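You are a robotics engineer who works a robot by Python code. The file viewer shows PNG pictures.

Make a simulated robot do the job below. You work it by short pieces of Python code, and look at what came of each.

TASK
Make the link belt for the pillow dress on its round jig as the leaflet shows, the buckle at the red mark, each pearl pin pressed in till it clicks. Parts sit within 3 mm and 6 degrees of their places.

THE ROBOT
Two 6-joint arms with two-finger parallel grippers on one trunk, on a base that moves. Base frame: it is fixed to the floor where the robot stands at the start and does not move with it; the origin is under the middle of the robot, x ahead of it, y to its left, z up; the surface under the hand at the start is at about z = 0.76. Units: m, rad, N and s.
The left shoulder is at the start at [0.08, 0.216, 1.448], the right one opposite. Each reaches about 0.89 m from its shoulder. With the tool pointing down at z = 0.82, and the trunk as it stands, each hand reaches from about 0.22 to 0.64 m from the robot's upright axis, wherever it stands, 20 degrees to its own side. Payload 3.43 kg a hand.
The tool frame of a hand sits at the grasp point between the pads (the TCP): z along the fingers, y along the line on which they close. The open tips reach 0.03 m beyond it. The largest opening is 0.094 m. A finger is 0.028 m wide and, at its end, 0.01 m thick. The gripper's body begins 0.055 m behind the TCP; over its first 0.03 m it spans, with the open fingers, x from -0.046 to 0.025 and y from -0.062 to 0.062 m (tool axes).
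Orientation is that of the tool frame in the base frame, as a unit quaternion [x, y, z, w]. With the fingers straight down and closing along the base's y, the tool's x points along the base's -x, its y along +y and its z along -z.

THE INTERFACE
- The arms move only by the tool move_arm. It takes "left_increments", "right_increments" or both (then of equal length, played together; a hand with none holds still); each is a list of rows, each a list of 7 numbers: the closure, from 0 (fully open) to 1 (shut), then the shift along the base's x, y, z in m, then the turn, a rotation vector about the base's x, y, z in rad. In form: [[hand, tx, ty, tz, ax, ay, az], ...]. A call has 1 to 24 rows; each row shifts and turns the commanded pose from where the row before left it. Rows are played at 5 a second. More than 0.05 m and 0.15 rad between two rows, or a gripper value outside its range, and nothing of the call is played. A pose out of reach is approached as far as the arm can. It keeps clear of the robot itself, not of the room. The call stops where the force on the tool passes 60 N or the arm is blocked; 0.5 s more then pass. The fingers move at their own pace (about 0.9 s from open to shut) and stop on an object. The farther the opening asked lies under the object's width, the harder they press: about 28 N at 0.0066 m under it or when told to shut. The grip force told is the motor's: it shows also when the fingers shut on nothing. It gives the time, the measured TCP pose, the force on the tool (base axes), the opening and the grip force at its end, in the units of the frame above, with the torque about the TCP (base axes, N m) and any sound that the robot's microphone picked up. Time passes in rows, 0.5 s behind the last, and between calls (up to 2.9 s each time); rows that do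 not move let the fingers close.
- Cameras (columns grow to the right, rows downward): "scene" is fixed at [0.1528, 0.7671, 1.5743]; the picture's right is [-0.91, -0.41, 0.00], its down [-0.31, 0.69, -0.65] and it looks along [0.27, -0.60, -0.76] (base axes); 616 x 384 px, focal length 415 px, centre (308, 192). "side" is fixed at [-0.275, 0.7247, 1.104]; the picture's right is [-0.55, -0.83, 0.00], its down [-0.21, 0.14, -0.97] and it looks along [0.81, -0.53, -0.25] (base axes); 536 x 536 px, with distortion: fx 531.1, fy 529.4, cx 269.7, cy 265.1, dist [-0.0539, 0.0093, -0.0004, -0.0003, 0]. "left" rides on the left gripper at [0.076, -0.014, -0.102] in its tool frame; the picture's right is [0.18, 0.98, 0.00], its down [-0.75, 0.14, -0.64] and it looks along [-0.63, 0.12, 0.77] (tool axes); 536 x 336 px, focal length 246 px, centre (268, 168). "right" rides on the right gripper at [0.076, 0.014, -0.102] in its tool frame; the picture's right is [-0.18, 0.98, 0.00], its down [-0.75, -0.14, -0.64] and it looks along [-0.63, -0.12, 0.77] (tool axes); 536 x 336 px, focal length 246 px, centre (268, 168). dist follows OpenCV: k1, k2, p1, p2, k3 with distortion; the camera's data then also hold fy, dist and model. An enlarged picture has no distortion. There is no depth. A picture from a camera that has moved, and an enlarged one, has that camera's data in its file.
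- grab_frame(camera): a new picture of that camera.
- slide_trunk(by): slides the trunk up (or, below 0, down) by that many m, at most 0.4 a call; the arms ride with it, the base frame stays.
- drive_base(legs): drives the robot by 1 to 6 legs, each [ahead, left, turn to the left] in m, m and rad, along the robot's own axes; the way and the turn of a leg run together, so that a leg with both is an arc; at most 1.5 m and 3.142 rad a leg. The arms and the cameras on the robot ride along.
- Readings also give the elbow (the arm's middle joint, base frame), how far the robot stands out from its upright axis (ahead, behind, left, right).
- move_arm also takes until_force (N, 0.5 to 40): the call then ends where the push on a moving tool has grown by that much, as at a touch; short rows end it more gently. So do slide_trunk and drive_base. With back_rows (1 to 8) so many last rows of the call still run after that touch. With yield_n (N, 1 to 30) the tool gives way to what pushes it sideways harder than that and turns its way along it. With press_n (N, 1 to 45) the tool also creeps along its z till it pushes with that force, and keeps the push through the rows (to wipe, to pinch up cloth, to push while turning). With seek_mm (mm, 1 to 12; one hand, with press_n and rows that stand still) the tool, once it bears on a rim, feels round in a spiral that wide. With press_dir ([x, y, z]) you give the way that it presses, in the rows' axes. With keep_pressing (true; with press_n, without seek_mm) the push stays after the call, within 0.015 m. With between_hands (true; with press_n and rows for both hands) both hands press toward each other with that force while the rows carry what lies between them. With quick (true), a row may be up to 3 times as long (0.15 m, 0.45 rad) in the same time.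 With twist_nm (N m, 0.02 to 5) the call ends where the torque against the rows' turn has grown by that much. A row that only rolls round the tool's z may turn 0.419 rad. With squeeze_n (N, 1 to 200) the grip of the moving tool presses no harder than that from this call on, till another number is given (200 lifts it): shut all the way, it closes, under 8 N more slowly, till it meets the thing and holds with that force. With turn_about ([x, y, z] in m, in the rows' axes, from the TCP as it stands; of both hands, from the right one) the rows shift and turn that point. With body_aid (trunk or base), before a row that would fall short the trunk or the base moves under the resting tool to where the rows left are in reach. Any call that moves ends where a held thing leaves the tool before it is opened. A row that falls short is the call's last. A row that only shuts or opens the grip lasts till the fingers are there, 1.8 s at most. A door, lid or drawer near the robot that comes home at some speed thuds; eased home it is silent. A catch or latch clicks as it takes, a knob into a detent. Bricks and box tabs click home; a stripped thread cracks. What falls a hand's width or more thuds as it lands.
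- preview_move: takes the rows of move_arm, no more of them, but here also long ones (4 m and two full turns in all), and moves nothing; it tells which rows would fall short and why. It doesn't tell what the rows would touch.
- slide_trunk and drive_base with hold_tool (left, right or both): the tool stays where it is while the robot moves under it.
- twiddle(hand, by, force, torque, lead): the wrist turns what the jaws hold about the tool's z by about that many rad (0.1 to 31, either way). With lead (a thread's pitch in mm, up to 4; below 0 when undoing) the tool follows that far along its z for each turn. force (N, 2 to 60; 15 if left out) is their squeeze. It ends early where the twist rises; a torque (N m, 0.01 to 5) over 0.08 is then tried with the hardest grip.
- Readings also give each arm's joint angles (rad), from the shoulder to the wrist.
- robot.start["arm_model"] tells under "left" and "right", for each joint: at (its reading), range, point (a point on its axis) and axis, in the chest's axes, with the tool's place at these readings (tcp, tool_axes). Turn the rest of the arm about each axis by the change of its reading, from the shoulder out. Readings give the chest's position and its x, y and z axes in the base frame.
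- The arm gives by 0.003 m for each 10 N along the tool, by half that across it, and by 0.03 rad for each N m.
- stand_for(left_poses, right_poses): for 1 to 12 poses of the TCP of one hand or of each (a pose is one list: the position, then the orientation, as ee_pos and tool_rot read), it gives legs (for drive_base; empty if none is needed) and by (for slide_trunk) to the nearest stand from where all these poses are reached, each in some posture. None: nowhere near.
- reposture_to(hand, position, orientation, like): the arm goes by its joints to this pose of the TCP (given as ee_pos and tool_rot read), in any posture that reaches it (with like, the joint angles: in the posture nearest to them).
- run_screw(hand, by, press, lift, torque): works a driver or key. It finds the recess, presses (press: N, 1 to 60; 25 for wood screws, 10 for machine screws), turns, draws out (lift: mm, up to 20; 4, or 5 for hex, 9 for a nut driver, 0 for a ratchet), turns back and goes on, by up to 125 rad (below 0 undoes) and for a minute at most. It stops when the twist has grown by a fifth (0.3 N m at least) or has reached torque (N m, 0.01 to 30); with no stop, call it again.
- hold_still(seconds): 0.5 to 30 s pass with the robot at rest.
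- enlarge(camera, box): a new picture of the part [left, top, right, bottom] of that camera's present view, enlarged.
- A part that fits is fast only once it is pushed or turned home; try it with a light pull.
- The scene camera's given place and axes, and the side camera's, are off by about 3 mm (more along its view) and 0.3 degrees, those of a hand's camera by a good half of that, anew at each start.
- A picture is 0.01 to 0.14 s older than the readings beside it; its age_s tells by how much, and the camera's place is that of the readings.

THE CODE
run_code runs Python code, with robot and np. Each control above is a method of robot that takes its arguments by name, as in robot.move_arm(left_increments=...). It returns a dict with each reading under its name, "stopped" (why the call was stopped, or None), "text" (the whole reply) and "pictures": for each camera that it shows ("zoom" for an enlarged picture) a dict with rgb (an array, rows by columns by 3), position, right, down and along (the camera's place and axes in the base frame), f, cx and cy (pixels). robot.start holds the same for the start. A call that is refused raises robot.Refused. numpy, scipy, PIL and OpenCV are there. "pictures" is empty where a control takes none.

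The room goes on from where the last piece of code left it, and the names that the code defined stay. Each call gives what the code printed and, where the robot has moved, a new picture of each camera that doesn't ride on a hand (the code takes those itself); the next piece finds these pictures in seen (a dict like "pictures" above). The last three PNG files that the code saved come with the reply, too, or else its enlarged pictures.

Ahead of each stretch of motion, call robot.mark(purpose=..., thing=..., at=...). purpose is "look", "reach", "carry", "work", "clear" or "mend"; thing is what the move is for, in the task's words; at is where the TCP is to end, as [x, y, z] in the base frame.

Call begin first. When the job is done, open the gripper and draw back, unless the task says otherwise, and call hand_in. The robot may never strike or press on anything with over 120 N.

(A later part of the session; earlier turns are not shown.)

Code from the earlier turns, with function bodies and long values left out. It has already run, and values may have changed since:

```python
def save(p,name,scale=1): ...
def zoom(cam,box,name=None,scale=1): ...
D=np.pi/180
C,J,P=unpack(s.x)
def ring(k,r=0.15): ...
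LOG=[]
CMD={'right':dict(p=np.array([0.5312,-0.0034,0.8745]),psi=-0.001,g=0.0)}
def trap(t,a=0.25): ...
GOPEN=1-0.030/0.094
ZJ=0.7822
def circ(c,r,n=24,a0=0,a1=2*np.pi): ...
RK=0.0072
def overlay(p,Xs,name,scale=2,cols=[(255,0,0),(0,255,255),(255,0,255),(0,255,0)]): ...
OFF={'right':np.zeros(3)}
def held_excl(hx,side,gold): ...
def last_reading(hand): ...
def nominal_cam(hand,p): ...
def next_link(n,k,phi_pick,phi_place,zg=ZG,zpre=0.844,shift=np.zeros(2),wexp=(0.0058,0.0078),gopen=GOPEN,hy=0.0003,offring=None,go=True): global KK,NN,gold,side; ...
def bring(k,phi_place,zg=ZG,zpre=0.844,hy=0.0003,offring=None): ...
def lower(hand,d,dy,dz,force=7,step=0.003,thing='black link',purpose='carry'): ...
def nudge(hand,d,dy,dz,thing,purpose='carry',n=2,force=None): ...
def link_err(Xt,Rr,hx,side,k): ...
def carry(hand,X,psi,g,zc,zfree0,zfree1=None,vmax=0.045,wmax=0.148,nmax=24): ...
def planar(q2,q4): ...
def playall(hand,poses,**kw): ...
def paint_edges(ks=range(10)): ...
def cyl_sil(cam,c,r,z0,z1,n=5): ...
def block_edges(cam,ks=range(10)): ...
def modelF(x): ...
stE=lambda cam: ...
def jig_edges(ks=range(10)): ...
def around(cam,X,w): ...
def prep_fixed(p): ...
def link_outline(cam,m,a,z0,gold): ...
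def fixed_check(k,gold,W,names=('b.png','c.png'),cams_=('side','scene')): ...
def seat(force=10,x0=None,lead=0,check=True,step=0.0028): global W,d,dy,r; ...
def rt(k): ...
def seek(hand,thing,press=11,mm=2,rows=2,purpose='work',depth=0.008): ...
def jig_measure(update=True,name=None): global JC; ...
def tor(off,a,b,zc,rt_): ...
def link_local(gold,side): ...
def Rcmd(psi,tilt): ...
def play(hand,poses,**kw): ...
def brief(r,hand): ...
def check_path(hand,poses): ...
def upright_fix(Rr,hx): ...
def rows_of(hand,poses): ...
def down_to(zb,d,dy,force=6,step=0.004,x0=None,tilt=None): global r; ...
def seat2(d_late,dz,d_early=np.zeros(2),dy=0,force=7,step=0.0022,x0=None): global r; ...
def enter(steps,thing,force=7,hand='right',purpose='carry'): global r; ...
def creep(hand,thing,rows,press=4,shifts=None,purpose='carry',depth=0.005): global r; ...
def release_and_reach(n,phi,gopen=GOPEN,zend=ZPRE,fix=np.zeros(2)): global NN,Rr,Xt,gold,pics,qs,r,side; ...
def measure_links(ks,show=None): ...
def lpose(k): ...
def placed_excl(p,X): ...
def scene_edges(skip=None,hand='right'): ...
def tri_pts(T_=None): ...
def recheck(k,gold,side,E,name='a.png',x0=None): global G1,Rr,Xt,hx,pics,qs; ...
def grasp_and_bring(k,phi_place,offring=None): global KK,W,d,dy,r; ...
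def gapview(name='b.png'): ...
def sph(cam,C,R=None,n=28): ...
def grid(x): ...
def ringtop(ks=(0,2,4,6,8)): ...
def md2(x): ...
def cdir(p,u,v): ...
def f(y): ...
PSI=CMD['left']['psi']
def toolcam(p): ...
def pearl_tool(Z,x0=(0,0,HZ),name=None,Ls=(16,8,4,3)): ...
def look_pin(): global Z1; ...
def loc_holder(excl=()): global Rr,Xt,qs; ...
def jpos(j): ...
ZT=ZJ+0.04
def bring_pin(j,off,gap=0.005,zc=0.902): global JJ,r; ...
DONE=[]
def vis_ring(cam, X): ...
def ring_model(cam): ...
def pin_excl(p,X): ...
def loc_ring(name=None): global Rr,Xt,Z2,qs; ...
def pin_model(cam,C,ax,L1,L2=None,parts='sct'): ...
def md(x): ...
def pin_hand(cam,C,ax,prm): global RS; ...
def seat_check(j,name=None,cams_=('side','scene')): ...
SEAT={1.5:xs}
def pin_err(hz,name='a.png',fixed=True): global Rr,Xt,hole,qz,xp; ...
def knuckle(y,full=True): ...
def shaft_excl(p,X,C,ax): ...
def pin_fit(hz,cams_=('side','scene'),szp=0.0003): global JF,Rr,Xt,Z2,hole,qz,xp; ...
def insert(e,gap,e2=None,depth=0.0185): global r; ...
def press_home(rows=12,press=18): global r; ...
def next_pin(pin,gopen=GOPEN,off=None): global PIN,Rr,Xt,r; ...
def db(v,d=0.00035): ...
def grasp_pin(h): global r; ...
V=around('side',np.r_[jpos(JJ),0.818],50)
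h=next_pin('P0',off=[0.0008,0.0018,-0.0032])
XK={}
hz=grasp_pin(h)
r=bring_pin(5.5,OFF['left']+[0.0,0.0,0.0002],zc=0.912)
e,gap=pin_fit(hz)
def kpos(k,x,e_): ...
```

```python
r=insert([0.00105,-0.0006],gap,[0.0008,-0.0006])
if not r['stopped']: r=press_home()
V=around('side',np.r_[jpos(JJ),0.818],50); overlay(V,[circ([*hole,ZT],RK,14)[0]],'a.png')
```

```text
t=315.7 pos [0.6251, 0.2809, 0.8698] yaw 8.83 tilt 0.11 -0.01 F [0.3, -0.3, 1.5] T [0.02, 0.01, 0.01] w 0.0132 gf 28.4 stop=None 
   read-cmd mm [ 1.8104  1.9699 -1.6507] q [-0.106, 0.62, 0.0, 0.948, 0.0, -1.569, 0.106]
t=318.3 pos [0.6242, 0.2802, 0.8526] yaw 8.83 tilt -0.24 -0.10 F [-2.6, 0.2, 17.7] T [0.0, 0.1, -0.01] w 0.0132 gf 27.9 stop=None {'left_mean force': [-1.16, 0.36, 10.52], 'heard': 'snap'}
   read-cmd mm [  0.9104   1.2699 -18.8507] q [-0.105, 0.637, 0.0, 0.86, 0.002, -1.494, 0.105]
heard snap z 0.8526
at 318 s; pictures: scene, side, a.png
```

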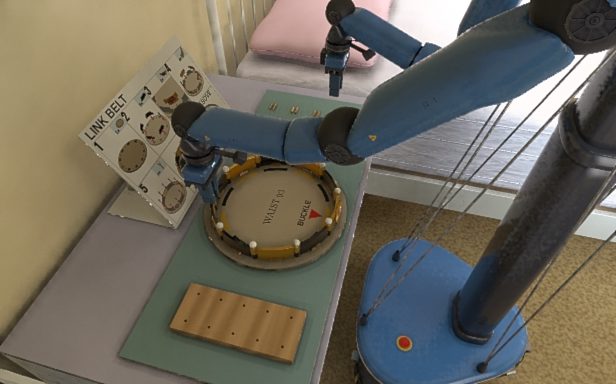

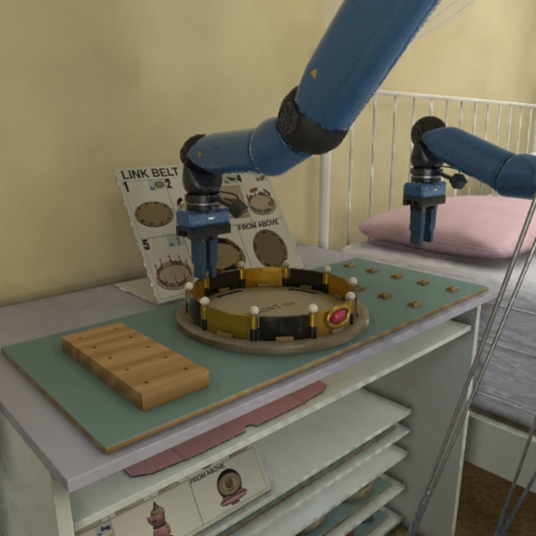

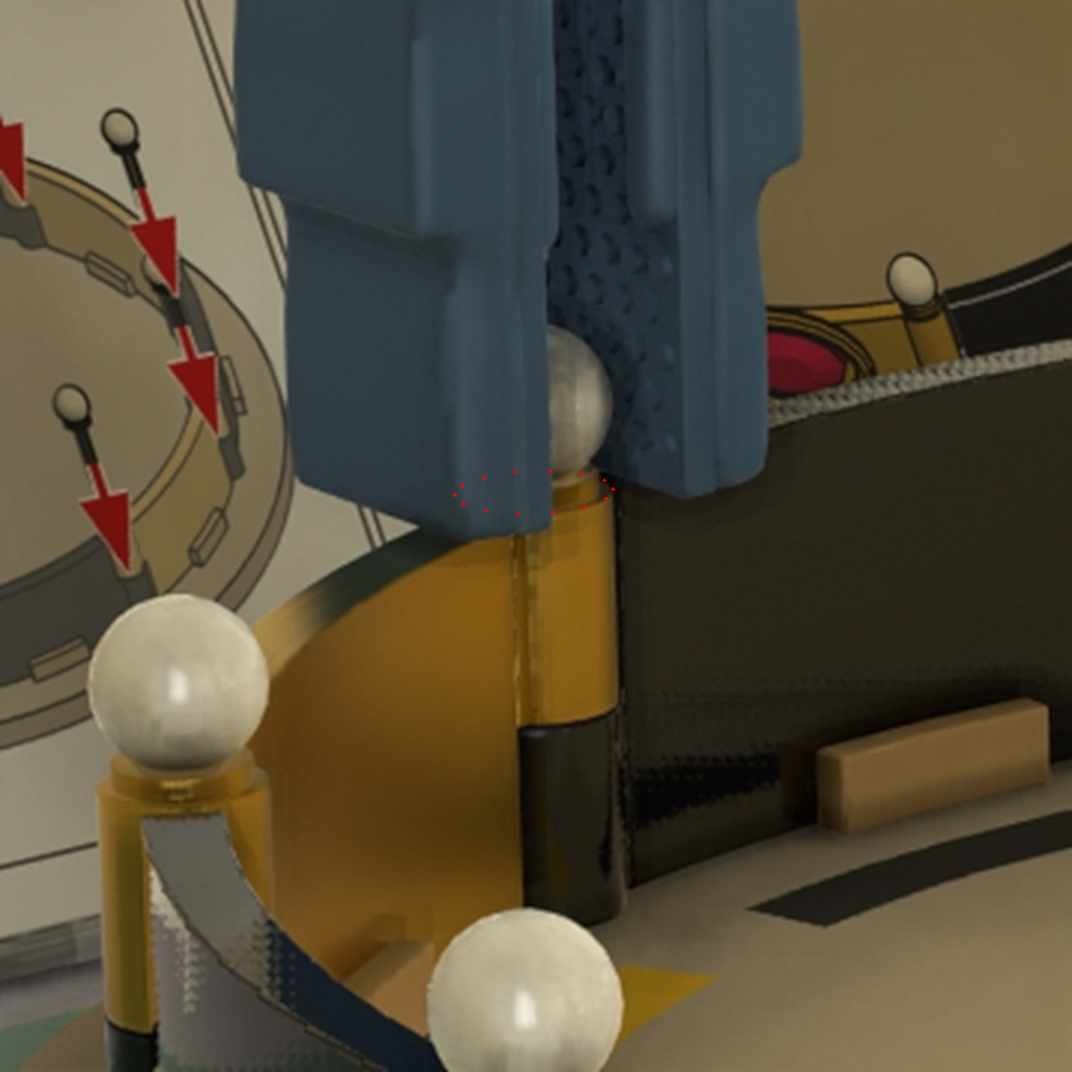

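```python
c=CMD['left']; tgt=np.array([0.31,0.61,0.905])
robot.mark(purpose='clear',thing='pearl pin',at=list(map(float,tgt)))
r=play('left',[(c['p'].copy(),PSI,GOPEN)]); DONE.append(JJ); p0=c['p'].copy()
poses=[(p0+[0,0,0.013],PSI,GOPEN),(p0+[0,0,0.030],PSI,GOPEN)]; n=13
for i in range(1,n+1): poses.append((np.r_[p0[:2]+(tgt-p0)[:2]*trap(i/n),0.893 if i==1 else 0.905],PSI,GOPEN*max(0,1-max(0,i-1)/5)))
r=playall('left',poses)
for j in np.arange(10)+0.5: SEAT[j]=seat_check(j)
measure_links(range(10))
z=zoom('side',[170,205,380,415]); save(z,'a.png',2)
z=zoom('scene',[180,140,380,275]); save(z,'b.png',2)
z=zoom('scene',[80,30,240,230]); save(z,'c.png',2)
```

```text
t=320.4 pos [0.6273, 0.2813, 0.8526] yaw 8.72 tilt 0.11 -0.12 F [-0.3, 0.1, 0.7] T [0.01, 0.02, 0.01] w 0.0302 gf 0.1 stop=None {'left_mean force': [-0.47, 0.14, 0.21]}
   read-cmd mm [4.0104 2.3699 5.664 ] q [-0.105, 0.637, 0.0, 0.864, 0.002, -1.503, 0.105]
t=323.9 pos [0.3117, 0.6101, 0.9018] yaw 8.83 tilt -0.25 -0.21 F [-0.5, -0.7, 0.3] T [0.01, 0.01, 0.0] w 0.0941 gf 0.0 stop=None 
   read-cmd mm [ 1.7  0.1 -3.2] q [0.82, 0.234, 0.0, 1.658, 0.003, -1.892, -0.82]
joint 0.5 pearl [0.357  0.1445 0.8307] rel. ring mm [ 0.2  -0.03] 56 54
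joint 1.5 pearl [0.423  0.079  0.8306] rel. ring mm [ 0.42 -0.11] 56 52
joint 2.5 pearl [0.5143 0.0652 0.8306] rel. ring mm [0.12 0.35] 56 50
joint 3.5 pearl [0.597  0.1072 0.8307] rel. ring mm [0.33 0.02] 56 53
joint 4.5 pearl [0.638  0.1898 0.8307] rel. ring mm [-0.5  -0.16] 55 49
joint 5.5 pearl [0.6247 0.2813 0.8307] rel. ring mm [ 0.97 -0.11] 53 50
joint 6.5 pearl [0.5585 0.3466 0.8307] rel. ring mm [ 0.45 -0.23] 55 53
joint 7.5 pearl [0.4668 0.3609 0.8306] rel. ring mm [ 0.42 -0.18] 56 49
joint 8.5 pearl [0.3843 0.3187 0.8307] rel. ring mm [ 0.32 -0.05] 55 52
joint 9.5 pearl [0.3422 0.2361 0.8306] rel. ring mm [0.17 0.07] 55 48
0 fixed cams: radial -0.35 tang 0.39 z 0.7820 yaw 0.07 233 164 0.43 [0.03 0.05 0.03 0.53]
1 fixed cams: radial -0.23 tang 0.37 z 0.7819 yaw -0.49 178 95 0.62 [0.03 0.1  0.06 0.78]
2 fixed cams: radial -0.40 tang 0.34 z 0.7820 yaw 0.15 239 176 0.27 [0.05 0.07 0.04 0.59]
3 fixed cams: radial -0.32 tang -0.20 z 0.7823 yaw -0.12 223 157 0.42 [0.08 0.04 0.03 1.06]
4 fixed cams: radial -0.43 tang 0.03 z 0.7821 yaw 0.05 272 189 0.31 [0.05 0.03 0.03 0.9 ]
5 fixed cams: radial 0.17 tang -0.36 z 0.7822 yaw -0.43 198 120 0.49 [0.06 0.06 0.03 0.77]
6 fixed cams: radial 0.01 tang -0.40 z 0.7820 yaw 0.29 231 162 0.36 [0.02 0.06 0.03 0.43]
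7 fixed cams: radial -0.44 tang -0.89 z 0.7821 yaw -0.29 203 116 0.56 [0.03 0.09 0.05 0.54]
8 fixed cams: radial -0.09 tang -0.57 z 0.7821 yaw 0.14 245 187 0.27 [0.04 0.03 0.02 0.57]
9 fixed cams: radial -0.40 tang -0.09 z 0.7822 yaw -0.27 220 145 0.57 [0.06 0.03 0.04 0.89]
at 324 s; pictures: scene, side, a.png, b.png, c.png
```

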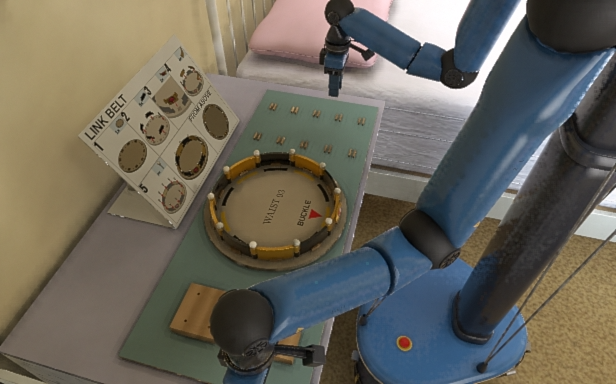

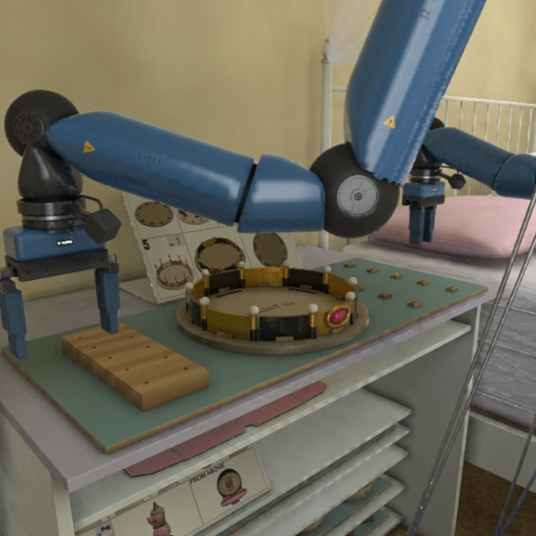

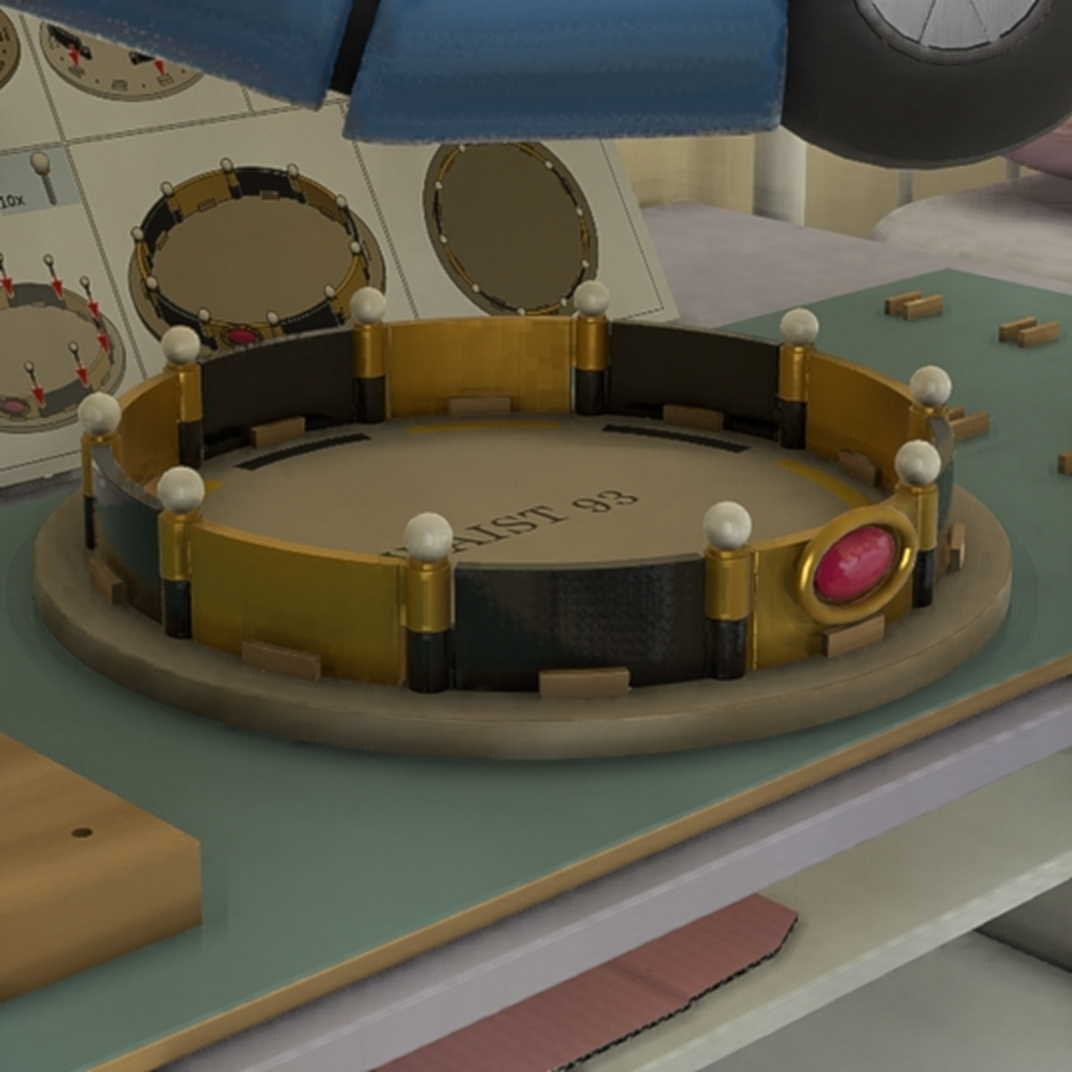

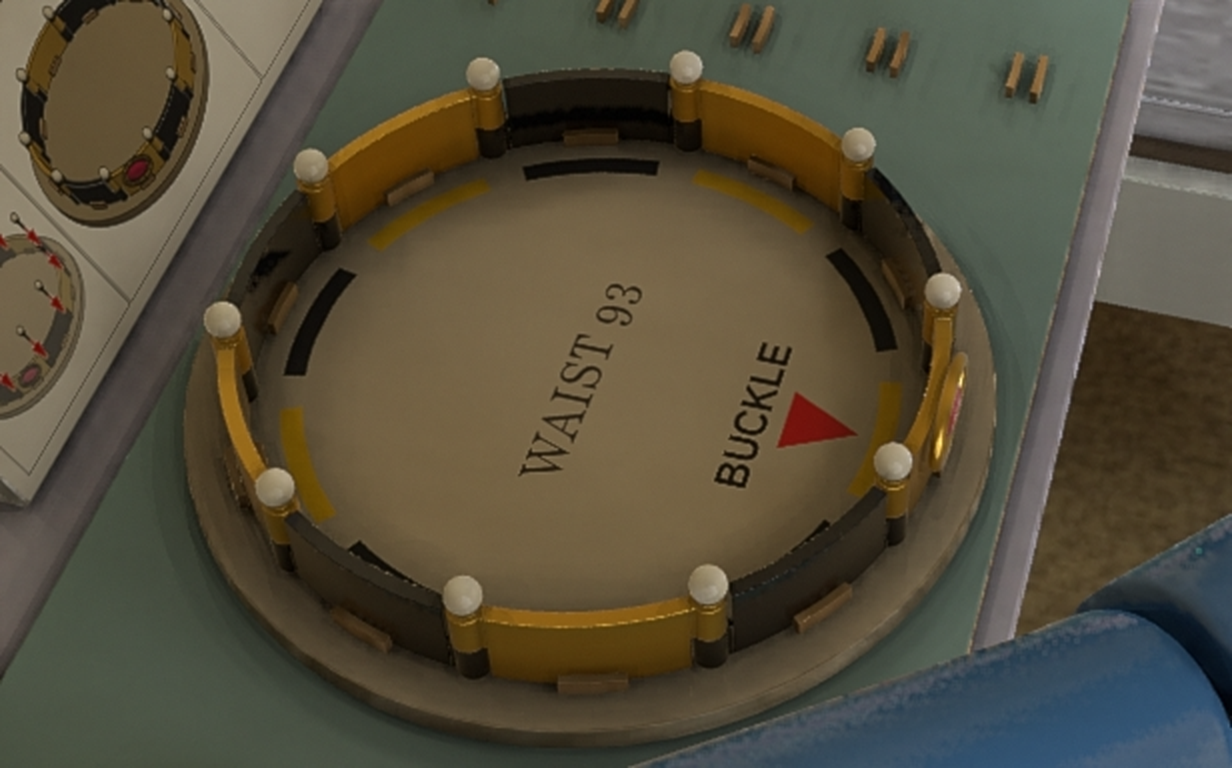

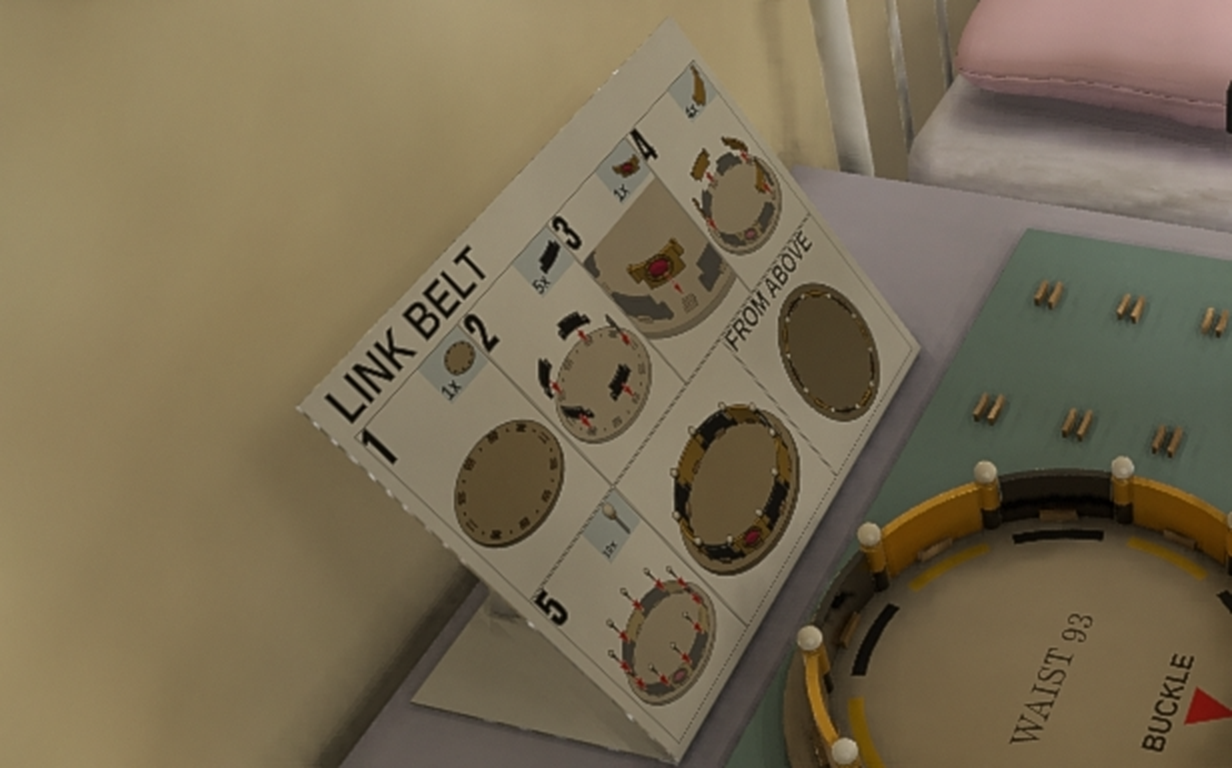

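```python
jig_measure(update=False)
print([(round(l['clock'],1),l['heard']) for l in LOG if l.get('heard')])
print(LOG[-1]['left_ee_pos'],LOG[-1]['left_gripper_width'],LOG[-1]['right_ee_pos'],LOG[-1]['right_gripper_width'])
```

```text
jig moved mm [ 0.11 -0.06] deg 0.007 858 774 0.22 total [ 0.18 -0.29] 0.08
[(193.7, 'snap'), (209.6, 'snap'), (225.2, 'snap'), (240.2, 'snap'), (255.7, 'snap'), (268.9, 'snap'), (281.9, 'snap'), (293.7, 'snap'), (305.6, 'snap'), (318.3, 'snap')]
[0.3117, 0.6101, 0.9018] 0.0941 [0.4975, -0.1865, 0.8906] 0.0299
at 324 s; pictures: 929_zoom.png, 930_zoom.png, 931_zoom.png
```

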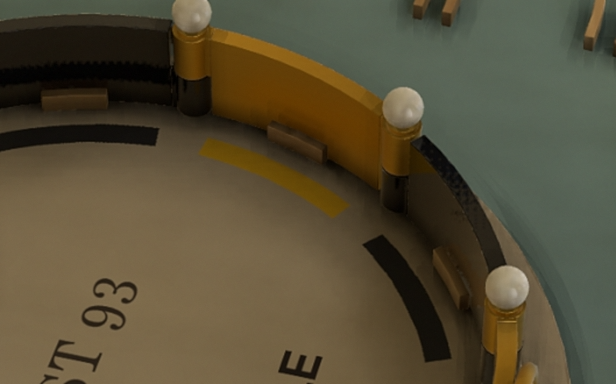

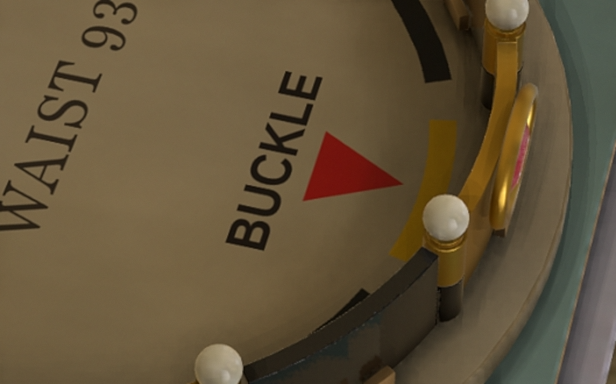

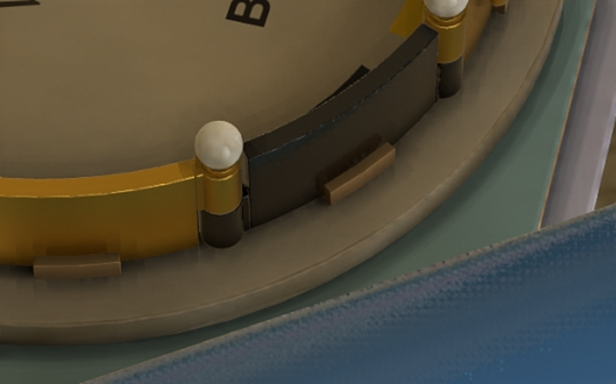

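Request:
hand_in()

```text
Handed in.
```

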